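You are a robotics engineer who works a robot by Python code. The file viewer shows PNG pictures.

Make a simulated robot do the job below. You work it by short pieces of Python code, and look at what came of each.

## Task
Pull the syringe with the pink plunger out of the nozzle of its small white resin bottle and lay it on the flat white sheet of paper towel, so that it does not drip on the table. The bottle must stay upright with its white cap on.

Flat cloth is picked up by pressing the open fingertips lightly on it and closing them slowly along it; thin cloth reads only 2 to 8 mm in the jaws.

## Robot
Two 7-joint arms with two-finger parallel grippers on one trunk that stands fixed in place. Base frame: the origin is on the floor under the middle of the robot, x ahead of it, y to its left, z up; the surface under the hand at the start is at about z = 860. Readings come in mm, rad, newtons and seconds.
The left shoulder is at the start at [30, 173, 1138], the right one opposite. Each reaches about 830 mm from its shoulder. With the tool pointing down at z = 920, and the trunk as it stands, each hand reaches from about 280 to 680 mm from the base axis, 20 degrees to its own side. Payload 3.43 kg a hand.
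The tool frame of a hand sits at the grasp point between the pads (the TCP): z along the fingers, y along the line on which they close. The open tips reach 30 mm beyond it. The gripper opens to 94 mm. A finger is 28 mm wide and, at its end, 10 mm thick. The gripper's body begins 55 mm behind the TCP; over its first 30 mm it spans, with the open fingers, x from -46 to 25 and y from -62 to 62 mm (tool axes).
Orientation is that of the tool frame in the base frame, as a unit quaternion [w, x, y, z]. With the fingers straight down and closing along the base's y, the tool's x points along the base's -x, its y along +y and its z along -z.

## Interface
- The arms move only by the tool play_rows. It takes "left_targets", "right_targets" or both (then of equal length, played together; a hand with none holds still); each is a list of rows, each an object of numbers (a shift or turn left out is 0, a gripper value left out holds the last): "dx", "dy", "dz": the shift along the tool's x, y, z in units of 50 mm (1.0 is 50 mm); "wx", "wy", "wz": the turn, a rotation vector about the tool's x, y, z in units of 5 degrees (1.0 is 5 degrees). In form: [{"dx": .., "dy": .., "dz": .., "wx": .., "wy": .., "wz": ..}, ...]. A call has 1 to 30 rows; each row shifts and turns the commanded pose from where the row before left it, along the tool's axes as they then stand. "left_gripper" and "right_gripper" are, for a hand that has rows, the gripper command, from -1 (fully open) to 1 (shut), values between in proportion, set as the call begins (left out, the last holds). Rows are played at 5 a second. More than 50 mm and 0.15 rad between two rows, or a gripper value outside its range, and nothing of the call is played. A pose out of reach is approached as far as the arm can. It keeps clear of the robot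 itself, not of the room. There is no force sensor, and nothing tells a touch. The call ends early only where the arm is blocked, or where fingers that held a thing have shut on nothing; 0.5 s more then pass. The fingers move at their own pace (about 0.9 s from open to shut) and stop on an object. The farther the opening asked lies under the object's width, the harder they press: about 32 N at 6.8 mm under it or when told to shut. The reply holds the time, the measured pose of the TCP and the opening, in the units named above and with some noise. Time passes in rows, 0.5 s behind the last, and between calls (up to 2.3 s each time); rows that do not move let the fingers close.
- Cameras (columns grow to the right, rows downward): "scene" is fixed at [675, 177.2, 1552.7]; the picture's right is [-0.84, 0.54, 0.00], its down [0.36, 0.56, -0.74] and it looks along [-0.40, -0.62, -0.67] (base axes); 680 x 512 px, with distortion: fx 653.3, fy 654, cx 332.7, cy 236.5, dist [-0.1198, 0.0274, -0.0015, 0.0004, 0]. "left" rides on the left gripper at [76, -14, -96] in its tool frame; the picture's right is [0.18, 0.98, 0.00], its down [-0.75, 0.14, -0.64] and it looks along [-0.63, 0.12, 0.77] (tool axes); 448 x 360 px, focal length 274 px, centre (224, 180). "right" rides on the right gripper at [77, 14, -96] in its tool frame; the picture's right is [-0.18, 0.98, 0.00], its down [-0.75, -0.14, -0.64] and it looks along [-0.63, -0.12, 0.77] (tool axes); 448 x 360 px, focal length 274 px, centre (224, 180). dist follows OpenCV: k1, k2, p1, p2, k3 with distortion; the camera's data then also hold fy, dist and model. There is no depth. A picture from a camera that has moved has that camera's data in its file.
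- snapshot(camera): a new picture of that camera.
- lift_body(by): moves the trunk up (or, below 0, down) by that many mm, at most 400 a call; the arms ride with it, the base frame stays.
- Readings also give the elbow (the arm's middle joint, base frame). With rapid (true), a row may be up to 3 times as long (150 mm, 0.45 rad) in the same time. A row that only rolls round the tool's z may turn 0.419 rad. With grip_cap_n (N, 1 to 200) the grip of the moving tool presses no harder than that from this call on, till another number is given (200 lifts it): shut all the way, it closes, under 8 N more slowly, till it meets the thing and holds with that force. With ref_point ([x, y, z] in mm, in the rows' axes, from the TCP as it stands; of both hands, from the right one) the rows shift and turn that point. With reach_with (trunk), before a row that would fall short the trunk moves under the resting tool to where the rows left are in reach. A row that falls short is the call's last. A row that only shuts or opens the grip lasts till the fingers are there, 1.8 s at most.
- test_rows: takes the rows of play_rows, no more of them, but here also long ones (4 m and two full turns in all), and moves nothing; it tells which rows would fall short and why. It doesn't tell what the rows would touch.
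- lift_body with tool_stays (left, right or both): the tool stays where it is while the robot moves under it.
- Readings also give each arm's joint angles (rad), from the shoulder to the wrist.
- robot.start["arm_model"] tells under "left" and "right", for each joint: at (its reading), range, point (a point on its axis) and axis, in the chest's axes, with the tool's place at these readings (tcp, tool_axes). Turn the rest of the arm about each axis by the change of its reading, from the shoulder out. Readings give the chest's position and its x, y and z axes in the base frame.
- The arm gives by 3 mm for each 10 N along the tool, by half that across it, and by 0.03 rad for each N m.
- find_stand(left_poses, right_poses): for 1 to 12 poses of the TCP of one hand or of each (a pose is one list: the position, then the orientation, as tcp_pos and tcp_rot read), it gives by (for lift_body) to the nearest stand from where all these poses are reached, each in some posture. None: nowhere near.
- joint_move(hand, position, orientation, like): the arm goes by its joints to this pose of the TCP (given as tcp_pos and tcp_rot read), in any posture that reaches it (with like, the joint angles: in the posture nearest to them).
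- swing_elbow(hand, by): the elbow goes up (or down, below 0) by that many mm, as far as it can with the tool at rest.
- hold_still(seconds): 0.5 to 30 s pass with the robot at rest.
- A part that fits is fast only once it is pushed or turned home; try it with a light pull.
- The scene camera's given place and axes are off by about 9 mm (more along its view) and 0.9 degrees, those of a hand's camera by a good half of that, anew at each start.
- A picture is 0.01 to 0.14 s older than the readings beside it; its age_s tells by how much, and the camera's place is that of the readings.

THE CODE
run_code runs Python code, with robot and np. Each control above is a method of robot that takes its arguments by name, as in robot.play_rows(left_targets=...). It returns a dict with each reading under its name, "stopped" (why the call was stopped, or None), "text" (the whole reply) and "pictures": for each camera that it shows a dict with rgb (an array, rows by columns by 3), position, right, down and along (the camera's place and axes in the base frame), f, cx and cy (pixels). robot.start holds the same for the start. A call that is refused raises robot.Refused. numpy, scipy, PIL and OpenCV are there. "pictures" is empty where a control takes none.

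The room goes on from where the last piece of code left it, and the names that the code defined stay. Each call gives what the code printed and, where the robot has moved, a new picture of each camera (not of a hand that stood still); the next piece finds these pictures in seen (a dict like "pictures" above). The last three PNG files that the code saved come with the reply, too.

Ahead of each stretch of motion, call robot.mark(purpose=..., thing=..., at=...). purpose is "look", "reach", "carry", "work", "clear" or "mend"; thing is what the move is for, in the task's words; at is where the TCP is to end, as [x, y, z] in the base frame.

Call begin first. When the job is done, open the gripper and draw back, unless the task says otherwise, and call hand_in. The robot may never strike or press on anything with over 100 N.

Request:
begin()

```text
The code runs in /workdir/runs/start0.
time: 0.0
left_tcp_pos: [428.6, -2.7, 1179.7]
left_tcp_rot: [0.0, 0.0, 1.0, 0.001]
left_width: 94.1
left_joint angles: [-0.531, 0.504, 0.04, 1.506, -0.323, 1.339, 0.675]
left_elbow: [190.2, 174.3, 1421.2]
right_tcp_pos: [333.2, -421.2, 1106.2]
right_tcp_rot: [-0.001, 0.0, 1.0, 0.0]
right_width: 93.9
right_joint angles: [0.25, 0.073, -0.283, 1.857, -0.323, 1.054, -0.391]
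right_elbow: [83.7, -301.9, 1427.0]
trunk travel left (down, up): [-255.0, 155.0]
chest position: [-1.2, 0.6, 1137.4]
chest axes: [[1.0, 0.0, 0.0], [0.0, 1.0, 0.0], [0.0, 0.0, 1.0]]
at 0 s; pictures: scene, right, left
```

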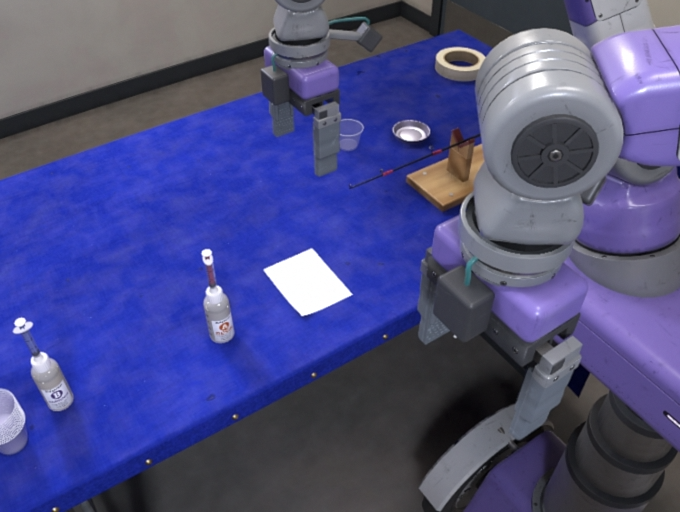

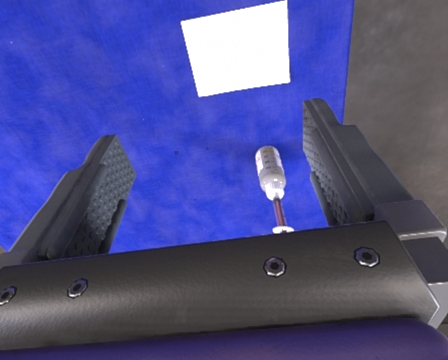

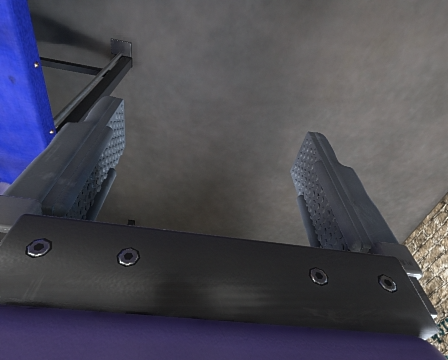

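```python
import numpy as np, cv2, json
from PIL import Image
np.set_printoptions(precision=3, suppress=True)
S=robot.start
print(S.keys())
for k,v in S.items():
    if k not in ('pictures',): print(k, v)
for c,p in S['pictures'].items():
    print(c,{k:(v if k!='rgb' else v.shape) for k,v in p.items()})
def crop(p,box,s,name):
    im=Image.fromarray(p['rgb'] if isinstance(p,dict) else p).crop(box)
    im=im.resize((im.width*s,im.height*s),Image.BICUBIC); im.save(name)
P0=S['pictures']
crop(P0['scene'],(0,0,680,512),2,'a.png')
crop(P0['scene'],(170,235,270,355),8,'b.png')
crop(P0['right'],(230,130,320,250),8,'c.png')
```

```text
dict_keys(['stopped', 'text', 'time', 'left_tcp_pos', 'left_tcp_rot', 'left_width', 'left_joint angles', 'left_elbow', 'right_tcp_pos', 'right_tcp_rot', 'right_width', 'right_joint angles', 'right_elbow', 'trunk travel left (down, up)', 'chest position', 'chest axes', 'pictures', 'arm_model'])
stopped None
text time: 0.0
left_tcp_pos: [428.6, -2.7, 1179.7]
left_tcp_rot: [0.0, 0.0, 1.0, 0.001]
left_width: 94.1
left_joint angles: [-0.531, 0.504, 0.04, 1.506, -0.323, 1.339, 0.675]
left_elbow: [190.2, 174.3, 1421.2]
right_tcp_pos: [333.2, -421.2, 1106.2]
right_tcp_rot: [-0.001, 0.0, 1.0, 0.0]
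right_width: 93.9
right_joint angles: [0.25, 0.073, -0.283, 1.857, -0.323, 1.054, -0.391]
right_elbow: [83.7, -301.9, 1427.0]
trunk travel left (down, up): [-255.0, 155.0]
chest position: [-1.2, 0.6, 1137.4]
chest axes: [[1.0, 0.0, 0.0], [0.0, 1.0, 0.0], [0.0, 0.0, 1.0]]
time 0.0
left_tcp_pos [428.6, -2.7, 1179.7]
left_tcp_rot [0.0, 0.0, 1.0, 0.001]
left_width 94.1
left_joint angles [-0.531, 0.504, 0.04, 1.506, -0.323, 1.339, 0.675]
left_elbow [190.2, 174.3, 1421.2]
right_tcp_pos [333.2, -421.2, 1106.2]
right_tcp_rot [-0.001, 0.0, 1.0, 0.0]
right_width 93.9
right_joint angles [0.25, 0.073, -0.283, 1.857, -0.323, 1.054, -0.391]
right_elbow [83.7, -301.9, 1427.0]
trunk travel left (down, up) [-255.0, 155.0]
chest position [-1.2, 0.6, 1137.4]
chest axes [[1.0, 0.0, 0.0], [0.0, 1.0, 0.0], [0.0, 0.0, 1.0]]
arm_model {'left': {'at': [-0.52971, 0.50388, 0.04102, 1.50674, -0.32201, 1.33779, 0.67527], 'range': [[-2.25147, 2.25147], [-1.46608, 2.05949], [-2.56563, 2.56563], [0.03491, 2.56563], [-2.86234, 2.86234], [-2.00713, 2.00713], [-3.00197, 3.00197]], 'point': [[30.0, 119.2, -148.5], [30.0, 173.4, 0.0], [70.3, 180.3, 87.7], [190.4, 174.6, 281.9], [275.8, 120.6, 292.7], [429.5, -2.5, 246.0], [429.5, -2.5, 176.0]], 'axis': [[0.0, 0.3429, 0.9394], [0.5053, 0.8106, -0.2959], [-0.4166, -0.0711, -0.9063], [0.5358, 0.7862, -0.308], [-0.7595, 0.6081, 0.2309], [0.625, 0.7806, 0.0], [0.0, 0.0, 1.0]], 'slides': [False, False, False, False, False, False, False], 'tcp': [429.5, -2.5, 41.0], 'tool_axes': [[-1.0, -0.0001, 0.0], [-0.0001, 1.0, 0.0], [0.0, 0.0, -1.0]]}, 'right': {'at': [0.24958, 0.07418, -0.28327, 1.85755, -0.32358, 1.05366, -0.39165], 'range': [[-2.25147, 2.25147], [-1.46608, 2.05949], [-2.56563, 2.56563], [0.03491, 2.56563], [-2.86234, 2.86234], [-2.00713, 2.00713], [-3.00197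, 3.00197]], 'point': [[30.0, -119.2, -148.5], [30.0, -173.4, 0.0], [36.9, -208.2, 90.0], [83.6, -305.3, 291.5], [171.2, -353.7, 273.7], [333.8, -420.9, 173.7], [333.8, -420.9, 103.6]], 'axis': [[0.0, 0.3429, -0.9394], [0.2469, 0.9103, 0.3323], [0.0718, -0.3591, 0.9305], [0.5072, 0.8164, 0.276], [0.8035, -0.3321, -0.4942], [0.3817, 0.9243, -0.0004], [0.0, -0.0005, -1.0]], 'slides': [False, False, False, False, False, False, False], 'tcp': [333.8, -421.0, -31.4], 'tool_axes': [[-1.0, 0.0, 0.0], [0.0, 1.0, -0.0005], [0.0, -0.0005, -1.0]]}}
scene {'position': array([ 675. ,  177.2, 1552.7]), 'right': array([-0.842,  0.54 ,  0.   ]), 'down': array([ 0.362,  0.565, -0.742]), 'along': array([-0.4  , -0.624, -0.671]), 'f': 653.3, 'cx': 332.7, 'cy': 236.5, 'fy': 654.0, 'dist': array([-0.12 ,  0.027, -0.002,  0.   ,  0.   ]), 'model': 'radial', 'age_s': 0.04, 'rgb': (512, 680, 3)}
right {'position': array([ 256. , -406.9, 1203.6]), 'right': array([ 0.186,  0.983, -0.001]), 'down': array([ 0.754, -0.142,  0.642]), 'along': array([ 0.63 , -0.12 , -0.767]), 'f': 273.9, 'cx': 224.0, 'cy': 180.0, 'age_s': 0.031, 'rgb': (360, 448, 3)}
left {'position': array([ 353.9,  -17.4, 1276.5]), 'right': array([-0.183,  0.983,  0.   ]), 'down': array([0.753, 0.14 , 0.642]), 'along': array([ 0.631,  0.118, -0.766]), 'f': 273.9, 'cx': 224.0, 'cy': 180.0, 'age_s': 0.048, 'rgb': (360, 448, 3)}
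at 0 s; pictures: a.png, b.png, c.png
```

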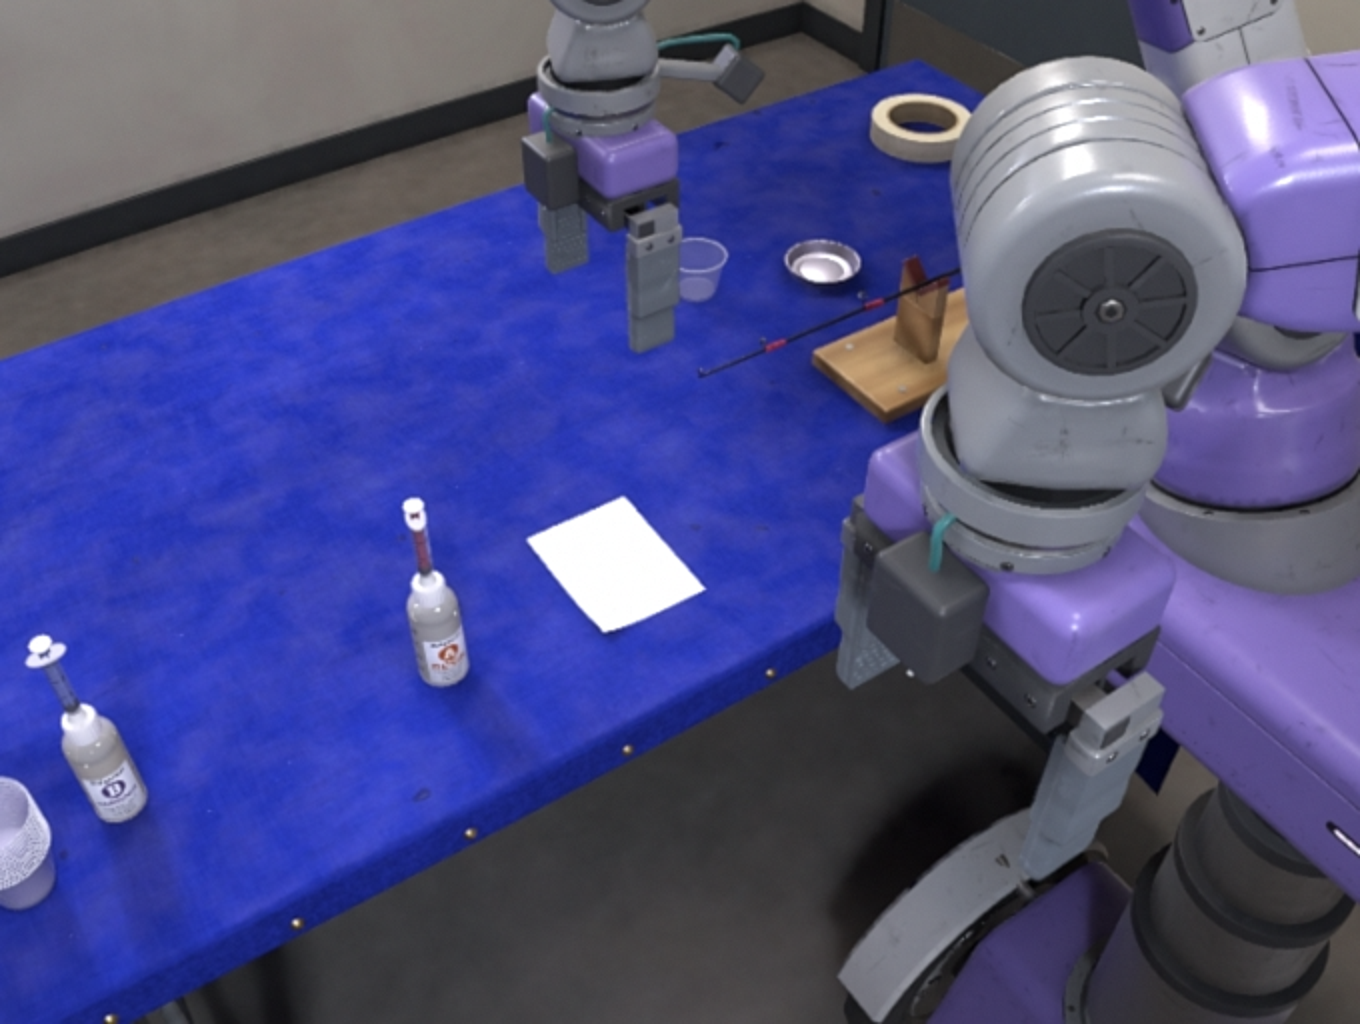

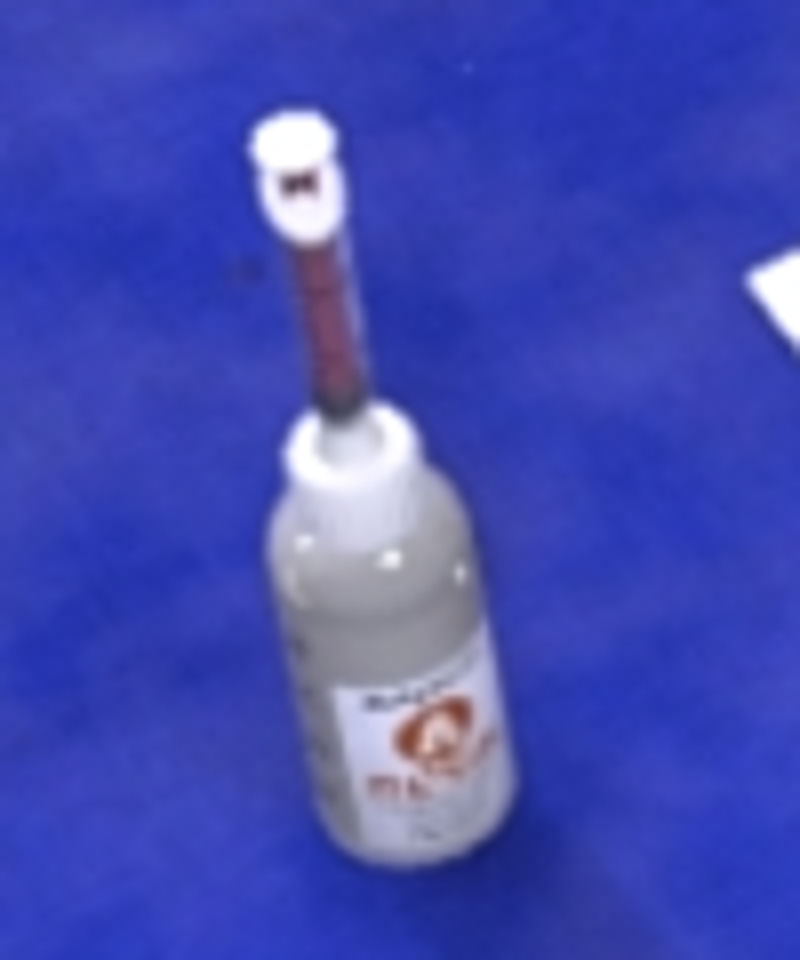

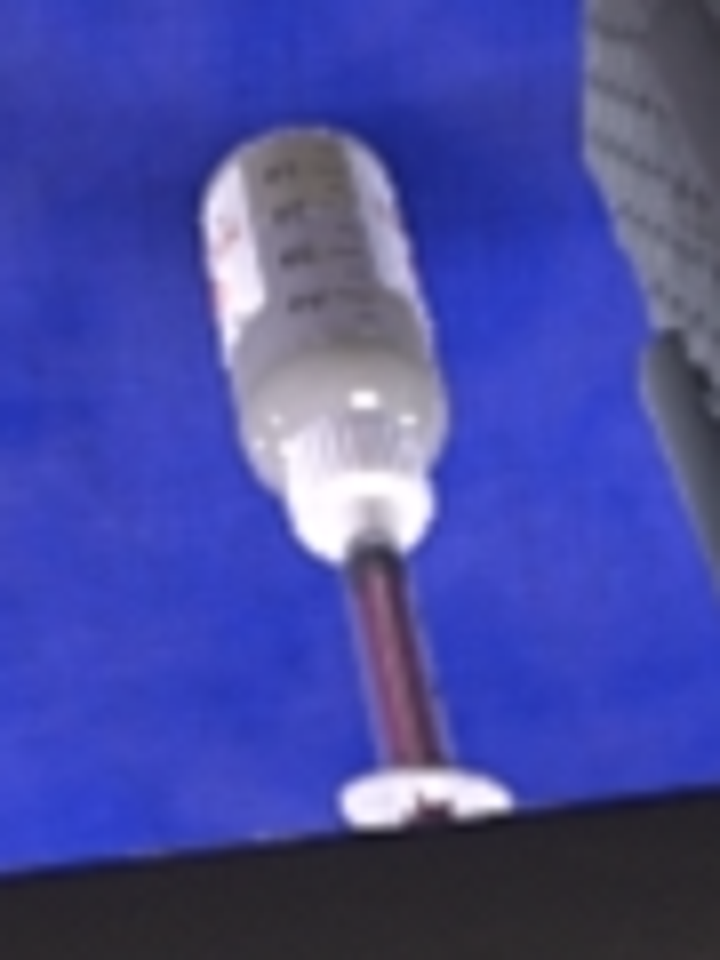

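```python
def ray(p,u,v):
    if 'dist' in p and p.get('dist') is not None:
        K=np.array([[p['f'],0,p['cx']],[0,p.get('fy',p['f']),p['cy']],[0,0,1]])
        x,y=cv2.undistortPoints(np.array([[[u,v]]],float),K,np.array(p['dist'],float))[0,0]
    else:
        x,y=(u-p['cx'])/p['f'],(v-p['cy'])/p['f']
    d=x*np.array(p['right'])+y*np.array(p['down'])+np.array(p['along'])
    return np.array(p['position'],float),d/np.linalg.norm(d)
def proj(p,X):
    X=np.atleast_2d(np.array(X,float))-p['position']
    c=np.stack([X@p['right'],X@p['down'],X@p['along']],1)
    if 'dist' in p and p.get('dist') is not None:
        K=np.array([[p['f'],0,p['cx']],[0,p.get('fy',p['f']),p['cy']],[0,0,1]])
        return cv2.projectPoints(c,np.zeros(3),np.zeros(3),K,np.array(p['dist'],float))[0][:,0]
    return np.stack([p['cx']+p['f']*c[:,0]/c[:,2],p['cy']+p['f']*c[:,1]/c[:,2]],1)
def onz(p,u,v,z):
    o,d=ray(p,u,v); return o+d*(z-o[2])/d[2]
def tri(*obs):
    A=np.zeros((3,3));b=np.zeros(3);rs=[]
    for p,u,v in obs:
        o,d=ray(p,u,v);M=np.eye(3)-np.outer(d,d);A+=M;b+=M@o;rs.append((o,M))
    X=np.linalg.solve(A,b)
    return X,[round(float(np.linalg.norm(M@(X-o))),1) for o,M in rs]
sc,rc=P0['scene'],P0['right']
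# towel corners
ts=[(263.5,270),(312,248.5),(352,294),(303,315.5)]
tr=[(199,97),(181,21),(287,0),(290,82)]
for a,b in zip(ts,tr):
    print('towel',tri((sc,*a),(rc,*b)),onz(sc,*a,860),onz(rc,*b,860))
def s8(x,y): return (170+x/8-.5,235+y/8-.5)
def r8(x,y): return (230+x/8-.5,130+y/8-.5)
print('flange',tri((sc,*s8(300,188)),(rc,*r8(428,808))))
print('piston',tri((sc,*s8(342,408)),(rc,*r8(375,552))))
print('cap top',tri((sc,*s8(352,448)),(rc,*r8(362,518))))
print('bottom', onz(sc,*s8(420,790),860), onz(rc,*r8(300,215),860))
print('B bottom',onz(sc,60,399,860))
print('cup',onz(sc,10,440,860))
for u,v in [(0,505),(150,442),(300,360),(415,305)]: print('edge',onz(sc,u,v,860))
for u,v in [(353,0),(344,120)]: print('edge r',onz(rc,u,v,860))
print('rod tip',onz(sc,350,187,860),onz(sc,350,187,920),'board',onz(sc,406,182,860),onz(sc,443,211,860),'cup',onz(sc,349,145,860))
crop(P0['scene'],(0,305,100,425),8,'b.png')
crop(P0['right'],(0,0,448,360),3,'c.png')
```

```text
towel (array([ 391.011, -463.932,  860.056]), [3.3, 3.3]) [ 389.406 -460.578  860.   ] [ 393.617 -466.427  860.   ]
towel (array([ 304.253, -463.7  ,  859.203]), [1.6, 1.6]) [ 303.685 -461.578  860.   ] [ 305.371 -464.691  860.   ]
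towel (array([ 306.344, -348.675,  860.828]), [1.2, 1.2]) [ 304.954 -348.575  860.   ] [ 307.433 -349.241  860.   ]
towel (array([ 390.416, -348.444,  867.228]), [3.0, 3.0]) [ 385.407 -351.549  860.   ] [ 395.82  -349.105  860.   ]
flange (array([ 498.764, -384.976, 1006.027]), [3.2, 3.2])
piston (array([ 498.103, -385.286,  956.432]), [2.7, 2.7])
cap top (array([ 498.196, -385.582,  947.594]), [3.4, 3.4])
bottom [ 495.35  -383.395  860.   ] [ 504.413 -387.466  860.   ]
B bottom [ 719.079 -395.434  860.   ]
cup [ 790.361 -368.778  860.   ]
edge [ 821.342 -289.864  860.   ]
edge [ 642.385 -277.623  860.   ]
edge [ 428.267 -287.362  860.   ]
edge [ 241.534 -282.407  860.   ]
edge r [ 320.384 -280.836  860.   ]
edge r [ 462.964 -277.608  860.   ]
rod tip [ 167.953 -558.576  860.   ] [ 211.872 -494.845  920.   ] board [  77.677 -517.76   860.   ] [  73.894 -421.869  860.   ] cup [  98.248 -666.065  860.   ]
at 0 s; pictures: b.png, c.png
```

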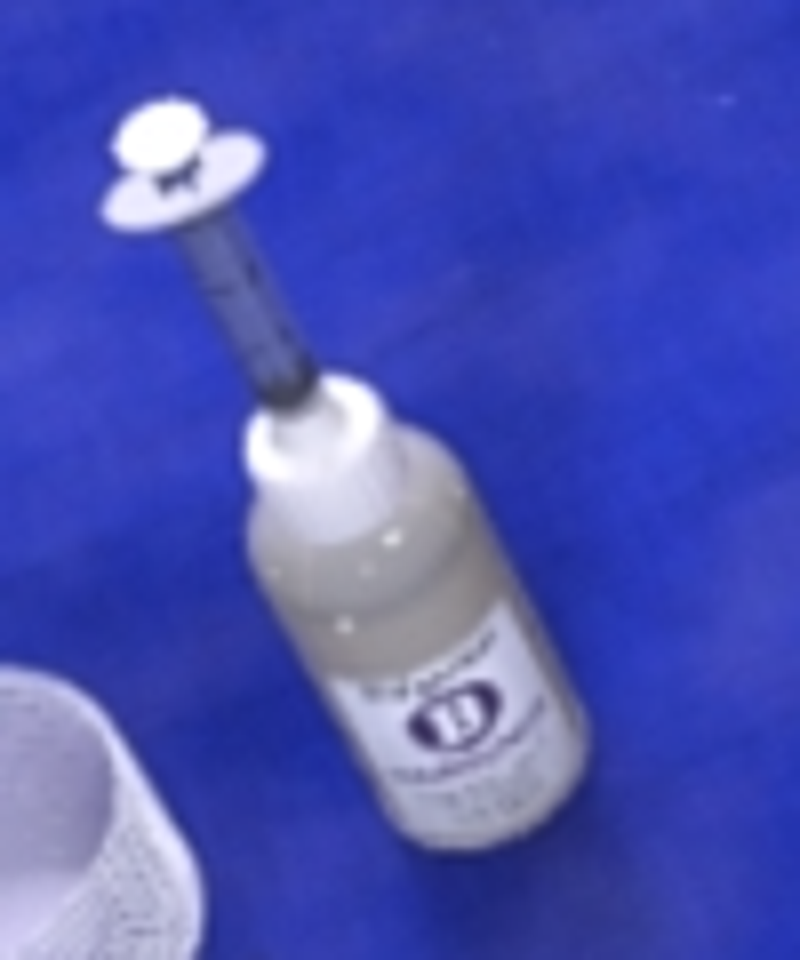

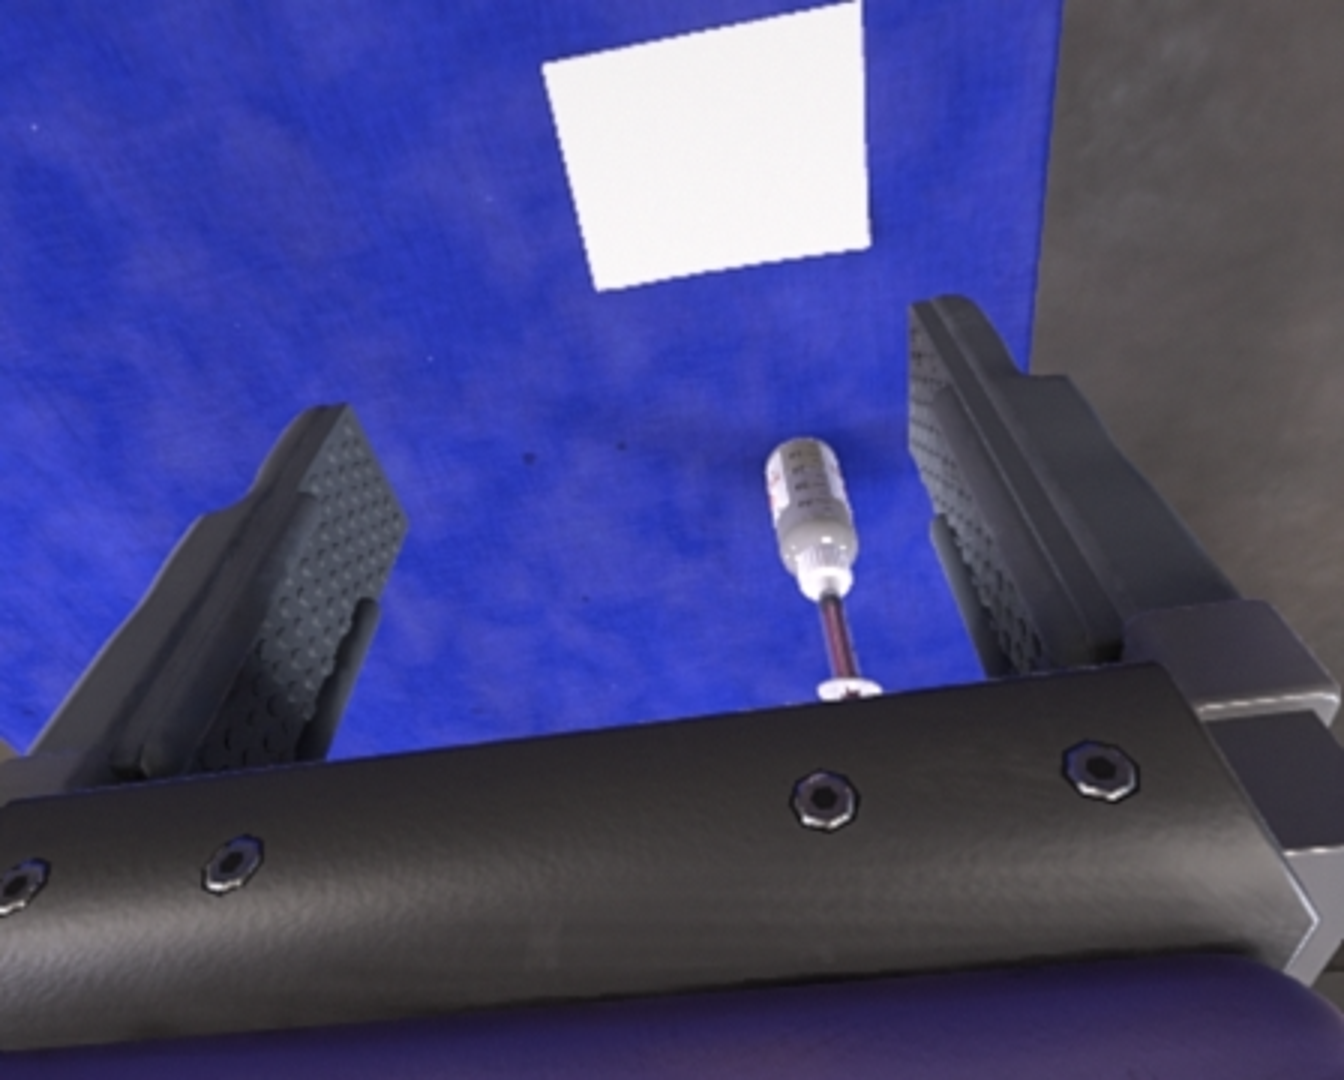

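```python
from scipy.spatial.transform import Rotation as Rot, Slerp
def q2R(q): return Rot.from_quat([q[1],q[2],q[3],q[0]]).as_matrix()
def R2q(R):
    q=Rot.from_matrix(R).as_quat(); return [float(q[3]),float(q[0]),float(q[1]),float(q[2])]
def side(az,tilt,camup):
    a,t=np.radians(az),np.radians(tilt)
    z=np.array([np.cos(a)*np.cos(t),np.sin(a)*np.cos(t),-np.sin(t)])
    up=np.array([np.cos(a)*np.sin(t),np.sin(a)*np.sin(t),np.cos(t)])
    x=up if camup else -up
    return np.stack([x,np.cross(z,x),z],1)
def rows_of(p0,R0,poses):
    out=[]
    for p,R in poses:
        d=R0.T@(np.array(p)-p0)/50; w=np.degrees(Rot.from_matrix(R0.T@R).as_rotvec())/5
        out.append(dict(dx=float(d[0]),dy=float(d[1]),dz=float(d[2]),wx=float(w[0]),wy=float(w[1]),wz=float(w[2])))
        p0,R0=np.array(p,float),R
    return out
def ease(n,a=0.25):
    t=(np.arange(2000)+.5)/2000
    v=np.minimum(1,np.minimum(t,1-t)/a); s=np.concatenate([[0],np.cumsum(v)]); s/=s[-1]
    return np.interp(np.arange(1,n+1)/n,np.linspace(0,1,2001),s)
def bez(pts,s):
    pts=[np.array(p,float) for p in pts]
    while len(pts)>1: pts=[a*(1-s)+b*s for a,b in zip(pts[:-1],pts[1:])]
    return pts[0]
def slerp(R0,R1,s): return R0@Rot.from_rotvec(Rot.from_matrix(R0.T@R1).as_rotvec()*s).as_matrix()
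def path(pts,R0,R1,n,a=0.25): return [(bez(pts,s),slerp(R0,R1,s)) for s in ease(n,a)]
def pose(r,h): return np.array(r[h+'_tcp_pos'],float),q2R(r[h+'_tcp_rot'])
def rowmax(rows): return max(50*np.linalg.norm([r['dx'],r['dy'],r['dz']]) for r in rows),max(np.radians(5)*np.linalg.norm([r['wx'],r['wy'],r['wz']]) for r in rows)
B=np.array([498.5,-385.3,860])
pL,RL=pose(S,'left');pR,RR=pose(S,'right')
for az in (-90,-80,-70,-60):
    R=side(az,14,True); g=B+[0,0,40]-8*R[:,2]; pre=g-90*R[:,2]
    ps=path([pL,pre],RL,R,20)+path([pre,g],R,R,5)
    t=robot.test_rows(left_targets=rows_of(pL,RL,ps))
    print('L',az,t['text'])
    print('   ',robot.find_stand(left_poses=[list(map(float,g))+R2q(R)])['text'])
for az in (0,15,30,45):
  for cu in (False,True):
    R=side(az,0,cu); g=B+[0,0,125]-23*R[:,2]; pre=g-60*R[:,2]
    ps=path([pR,pre],RR,R,24)+path([pre,g],R,R,5)
    t=robot.test_rows(right_targets=rows_of(pR,RR,ps))
    print('R',az,cu,t['text'])
print(proj(sc,rc['position']),proj(sc,pR))
crop(sc,(250,0,400,190),6,'a.png')
crop(sc,(330,100,500,230),6,'b.png')
```

```text
L -90 every row is in reach
    by: -200.0
L -80 every row is in reach
    by: -200.0
L -70 every row is in reach
    by: -200.0
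L -60 every row is in reach
    by: -200.0
R 0 False every row is in reach
R 0 True right hand would fall short: row 14, 15, 16, 17, 18, 19, 20, 21, 22, 23, 24, 25, 26, 27, 28, 29 (row 14: joint 4 at its end (1 is at the shoulder); short by 8.0 mm and 0.175 rad; another posture of the arm reaches the last pose; with reach_with the robot looks for a place from which the rows are in reach)
R 15 False every row is in reach
R 15 True every row is in reach
R 30 False every row is in reach
R 30 True every row is in reach
R 45 False every row is in reach
R 45 True every row is in reach
[[364.449  48.194]] [[304.448 131.333]]
at 0 s; pictures: scene, a.png, b.png
```

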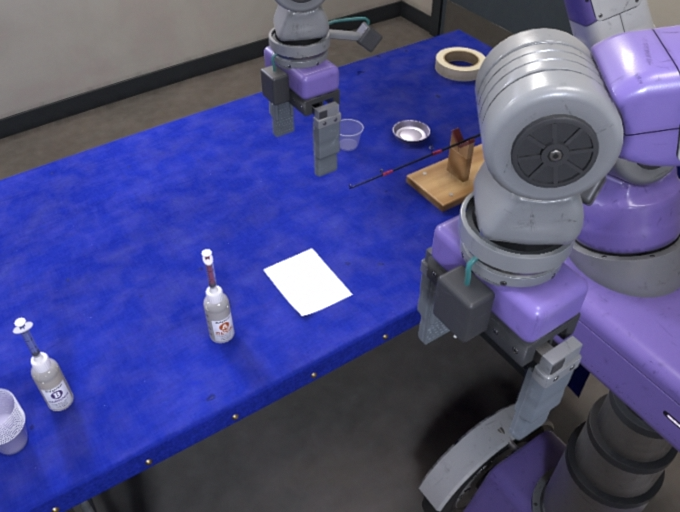

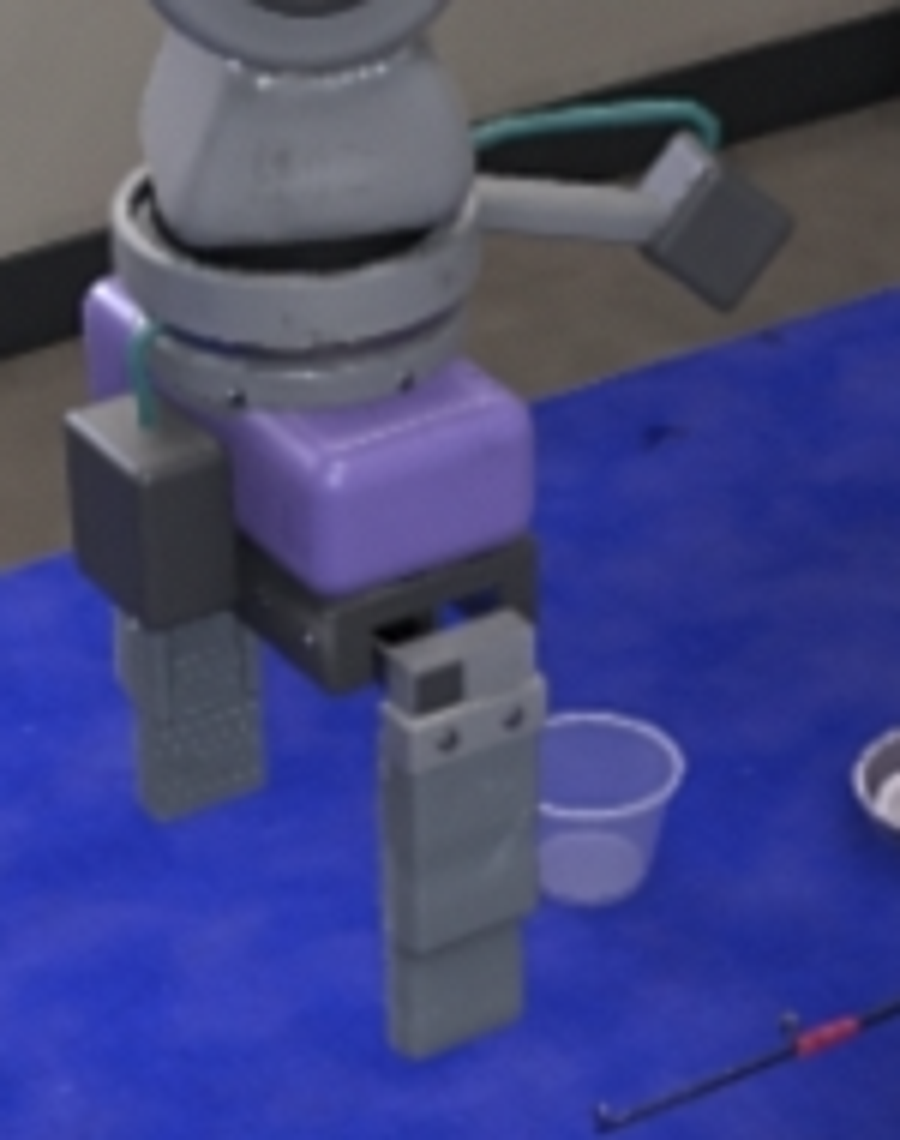

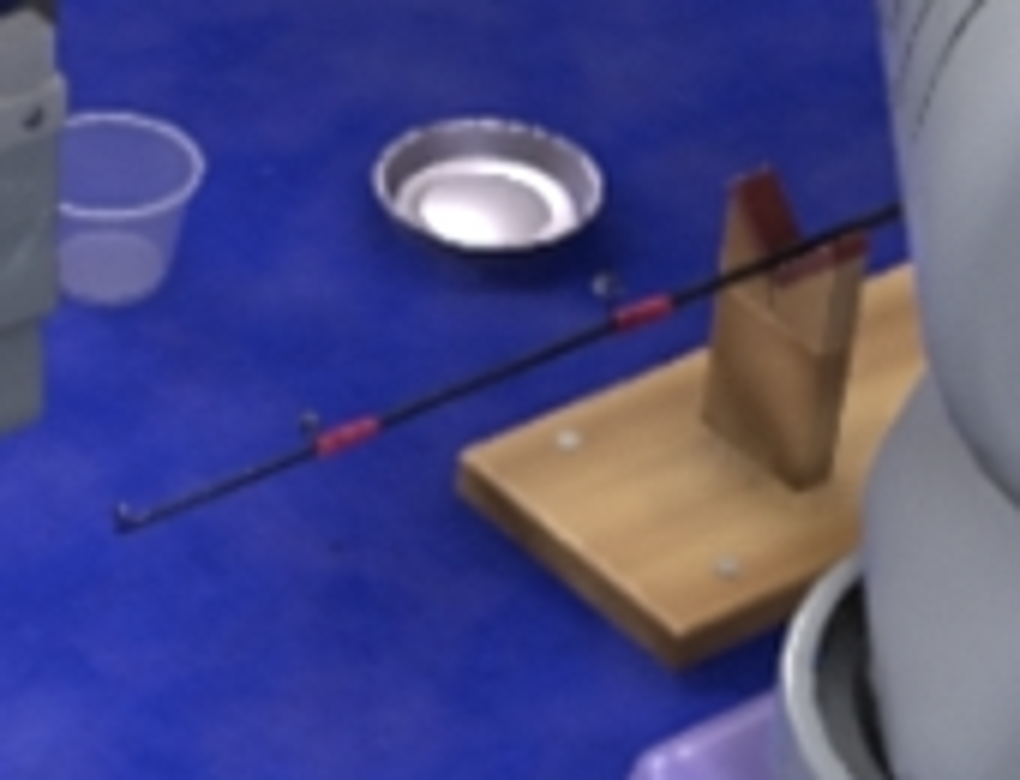

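```python
def gw(w): return float(1-w/47.)
RLg=side(-80,15,True); gL=B+[0,0,43]-8*RLg[:,2]; preL=gL-65*RLg[:,2]
RRg=side(0,0,False); gR=B+[0,0,125]-23*RRg[:,2]; preR=gR-37*RRg[:,2]+[0,0,4]
n=22
psL=path([pL,preL-70*RLg[:,2]+[0,0,10],preL],RL,RLg,n)
psR=path([pR,preR-30*RRg[:,2]+[0,0,15],preR],RR,RRg,n)
rl,rr=rows_of(pL,RL,psL),rows_of(pR,RR,psR)
print(rowmax(rl),rowmax(rr))
t=robot.test_rows(left_targets=rl,right_targets=rr); print(t['text'])
if 'every row is in reach' in t['text'] and max(rowmax(rl)[1],rowmax(rr)[1])<0.15:
    robot.mark(purpose='reach',thing='small white resin bottle and its syringe with the pink plunger',at=[float(v) for v in gL])
    r=robot.play_rows(left_targets=rl,right_targets=rr,left_gripper=gw(62),right_gripper=gw(36))
    print(r['text']); print(preL,R2q(RLg),preR,R2q(RRg))
    cL=(preL,RLg); cR=(preR,RRg)
```

```text
(np.float64(34.912563107378574), np.float64(0.12560036995996943)) (np.float64(13.586080134511183), np.float64(0.09532098946231725))
every row is in reach
time: 5.1
left_tcp_pos: [487.2, -316.0, 921.9]
left_tcp_rot: [0.391, 0.608, -0.509, 0.468]
left_width: 61.8
left_joint angles: [0.059, 1.719, 0.904, 1.281, 0.75, 0.113, 0.728]
left_elbow: [348.0, 143.3, 1074.9]
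right_tcp_pos: [438.8, -384.8, 988.3]
right_tcp_rot: [0.706, -0.001, 0.709, -0.001]
right_width: 36.0
right_joint angles: [0.269, 0.88, -0.705, 2.262, 2.471, 1.815, -3.011]
right_elbow: [279.9, -324.5, 1279.6]
left joints allow a turn about the tool's z of: [5.411, -2.618]
right joints allow a turn about the tool's z of: [6.283, -0.349]
trunk travel left (down, up): [-255.0, 155.0]
chest position: [-1.1, 0.8, 1137.9]
chest axes: [[1.0, 0.0, -0.0001], [0.0, 1.0, -0.0002], [0.0001, 0.0002, 1.0]]
[ 486.256 -315.859  921.894] [0.39130430382187736, 0.6077439177599803, -0.5099576972426346, 0.4663383098772987] [ 438.5 -385.3  989. ] [0.7071067811865475, -0.0, 0.7071067811865475, 0.0]
at 5 s; pictures: scene, right, left
```

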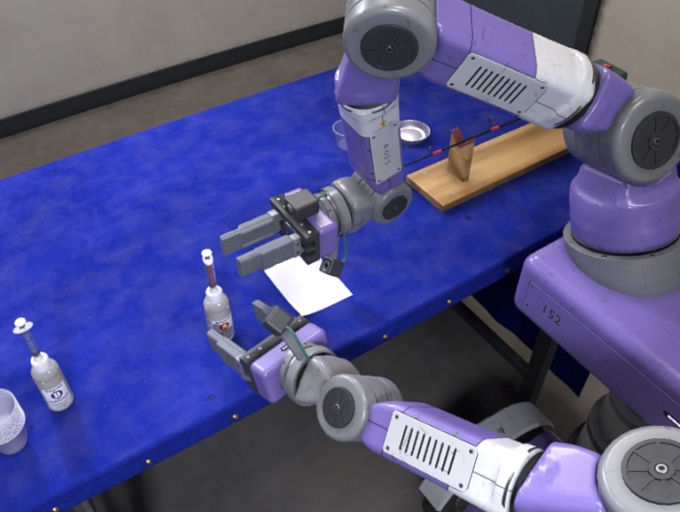

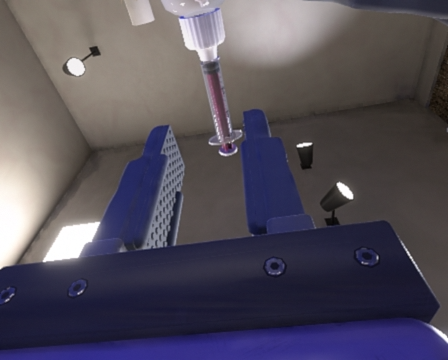

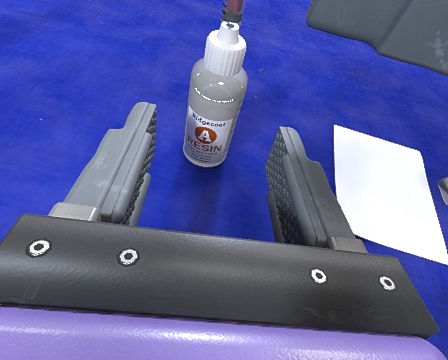

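```python
P1=dict(seen)
crop(P1['right'],(140,0,290,170),6,'a.png')
crop(P1['left'],(140,0,310,180),6,'b.png')
crop(P1['scene'],(180,150,420,420),4,'c.png')
for c in ('left','right'):
    print(c,{k:v for k,v in P1[c].items() if k!='rgb'})
    for z in (860,920,930,947,956,1006,1018): print(z,proj(P1[c],[B[0],B[1],z]))
```

```text
left {'position': array([ 487.9, -240.4, 1020.6]), 'right': array([-0.96 , -0.218,  0.177]), 'down': array([-0.281,  0.777, -0.564]), 'along': array([-0.015, -0.591, -0.807]), 'f': 273.9, 'cx': 224.0, 'cy': 180.0, 'age_s': 0.044}
860 [[215.083 148.201]]
920 [[229.981  83.353]]
930 [[233.348  68.696]]
947 [[239.933  40.033]]
956 [[243.951  22.545]]
1006 [[ 277.194 -122.157]]
1018 [[ 289.729 -176.72 ]]
right {'position': array([ 342.2, -371.2,  912.3]), 'right': array([-0.001,  0.983,  0.183]), 'down': array([-0.639, -0.141,  0.756]), 'along': array([ 0.769, -0.116,  0.628]), 'f': 273.9, 'cx': 224.0, 'cy': 180.0, 'age_s': 0.027}
860 [[ 151.626 -242.692]]
920 [[196.842 -18.905]]
930 [[201.887   6.062]]
947 [[209.451  43.497]]
956 [[213.017  61.148]]
1006 [[228.768 139.101]]
1018 [[231.766 153.94 ]]
at 5 s; pictures: a.png, b.png, c.png
```

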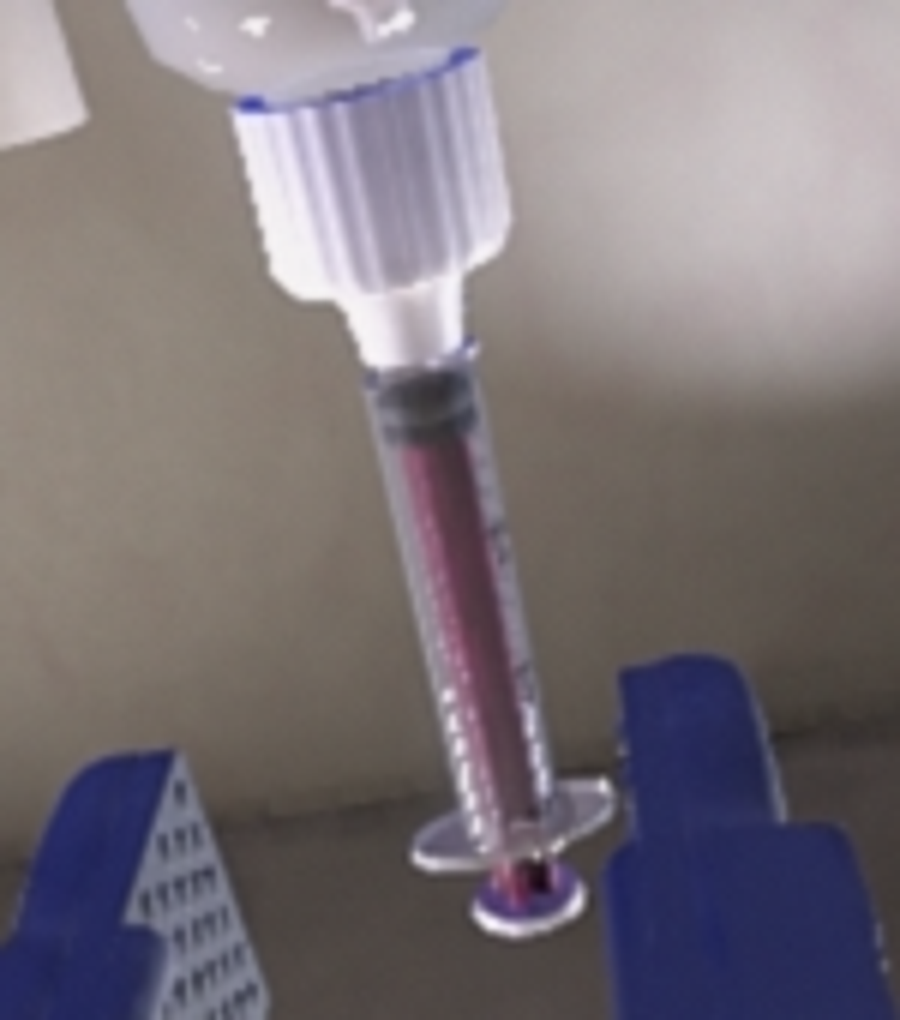

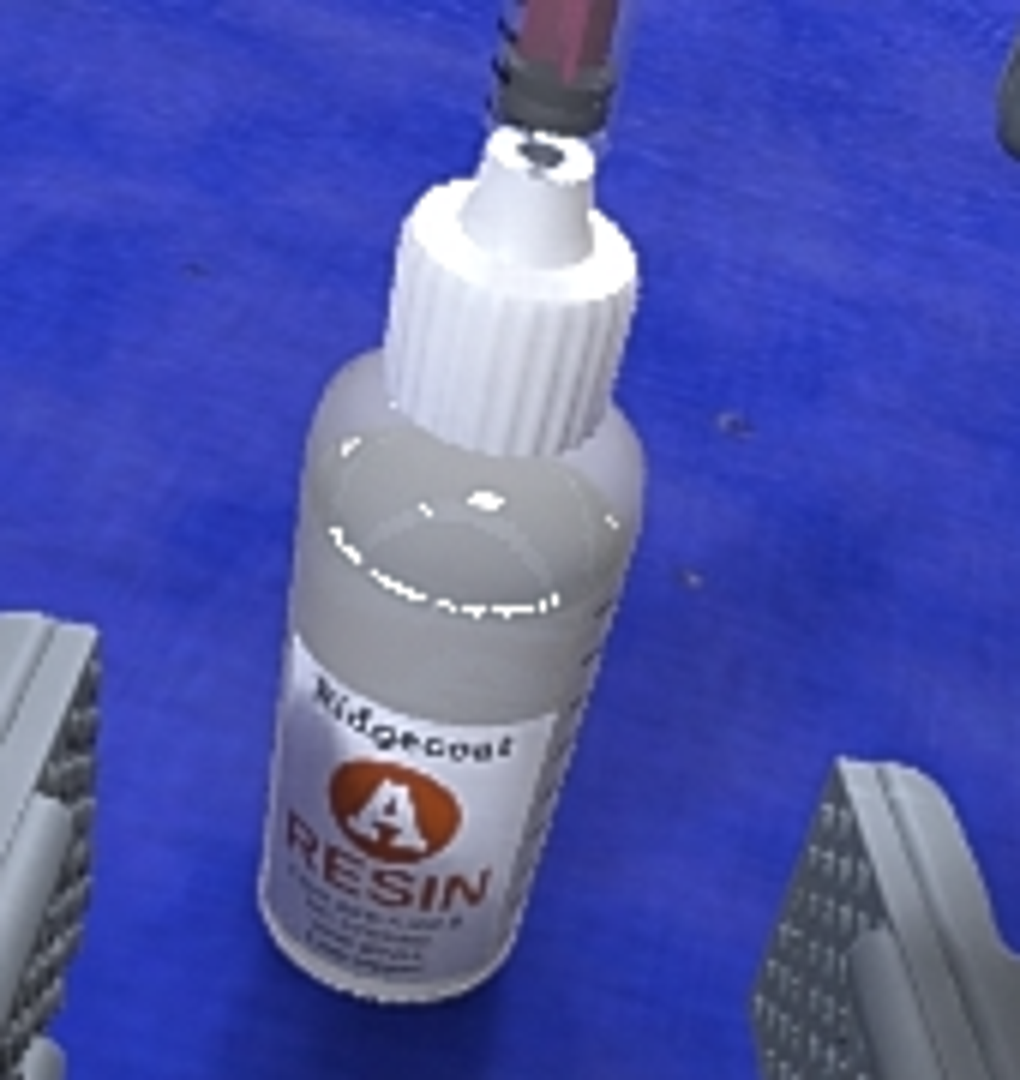

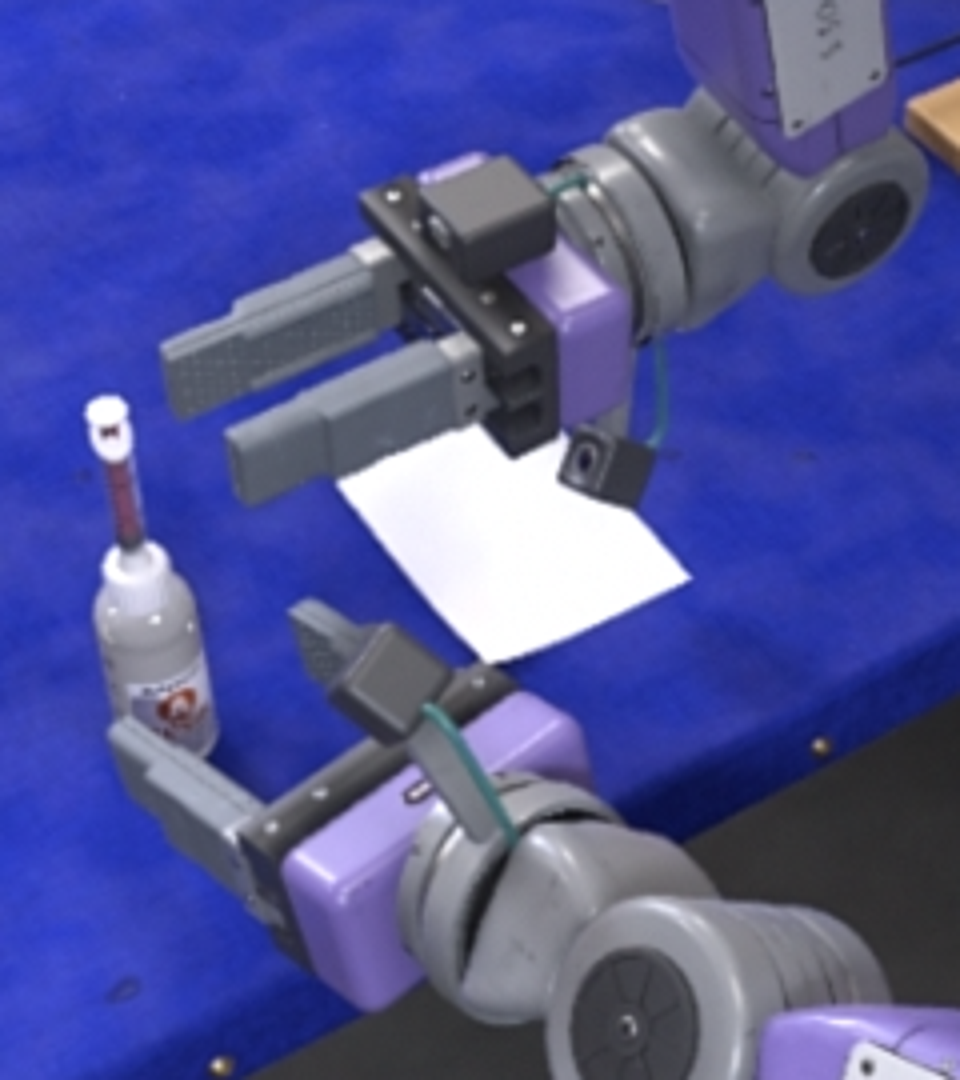

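```python
from PIL import ImageDraw
r1=r
def tips(rd,h):
    p,R=pose(rd,h); w=rd[h+'_width']
    return {(sx,sy):p+R@np.array([14*sx,sy*w/2,30]) for sx in (1,-1) for sy in (1,-1)}
def tiles(items,name,half=20,s=8,cols=4):
    W=2*half*s; rows=(len(items)+cols-1)//cols
    out=Image.new('RGB',(W*cols,W*rows))
    for i,(p,c,marks,lab) in enumerate(items):
        x0,y0=int(round(c[0]))-half,int(round(c[1]))-half
        im=Image.fromarray(p['rgb']).crop((x0,y0,x0+2*half,y0+2*half)).resize((W,W),Image.BICUBIC)
        d=ImageDraw.Draw(im)
        for m in marks:
            x,y=(m[0]-x0+.5)*s,(m[1]-y0+.5)*s
            d.ellipse((x-2,y-2,x+2,y+2),fill=(255,0,0))
        d.text((3,3),f'{lab} {x0},{y0}',fill=(255,255,0)); d.rectangle((0,0,W-1,W-1),outline=(0,0,0))
        out.paste(im,((i%cols)*W,(i//cols)*W)); print(i,lab,x0,y0)
    out.save(name)
it=[]
for h in ('right','left'):
    for rd,P,l in ((S,P0,'0'),(r1,P1,'1')):
        T=tips(rd,h); m=[proj(P[h],X)[0] for X in T.values()]
        for sy in (-1,1): it.append((P[h],proj(P[h],T[(1,sy)])[0],m,h+l+str(sy)))
tiles(it,'a.png')
it=[]
for h in ('right','left'):
    for rd,P,l in ((S,P0,'0'),(r1,P1,'1')):
        T=tips(rd,h); m=[proj(P['scene'],X)[0] for X in T.values()]
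        for sy in (-1,1): it.append((P['scene'],proj(P['scene'],(T[(1,sy)]+T[(-1,sy)])/2)[0],m,h+l+str(sy)))
tiles(it,'b.png')
crop(P1['left'],(0,0,448,360),3,'c.png')
```

```text
0 right0-1 113 112
1 right01 294 80
2 right1-1 165 102
3 right11 235 90
4 left0-1 115 76
5 left01 299 108
6 left1-1 147 85
7 left11 267 105
0 right0-1 267 114
1 right01 305 150
2 right1-1 203 229
3 right11 215 246
4 left0-1 421 320
5 left01 505 407
6 left1-1 193 318
7 left11 232 293
at 5 s; pictures: a.png, b.png, c.png
```

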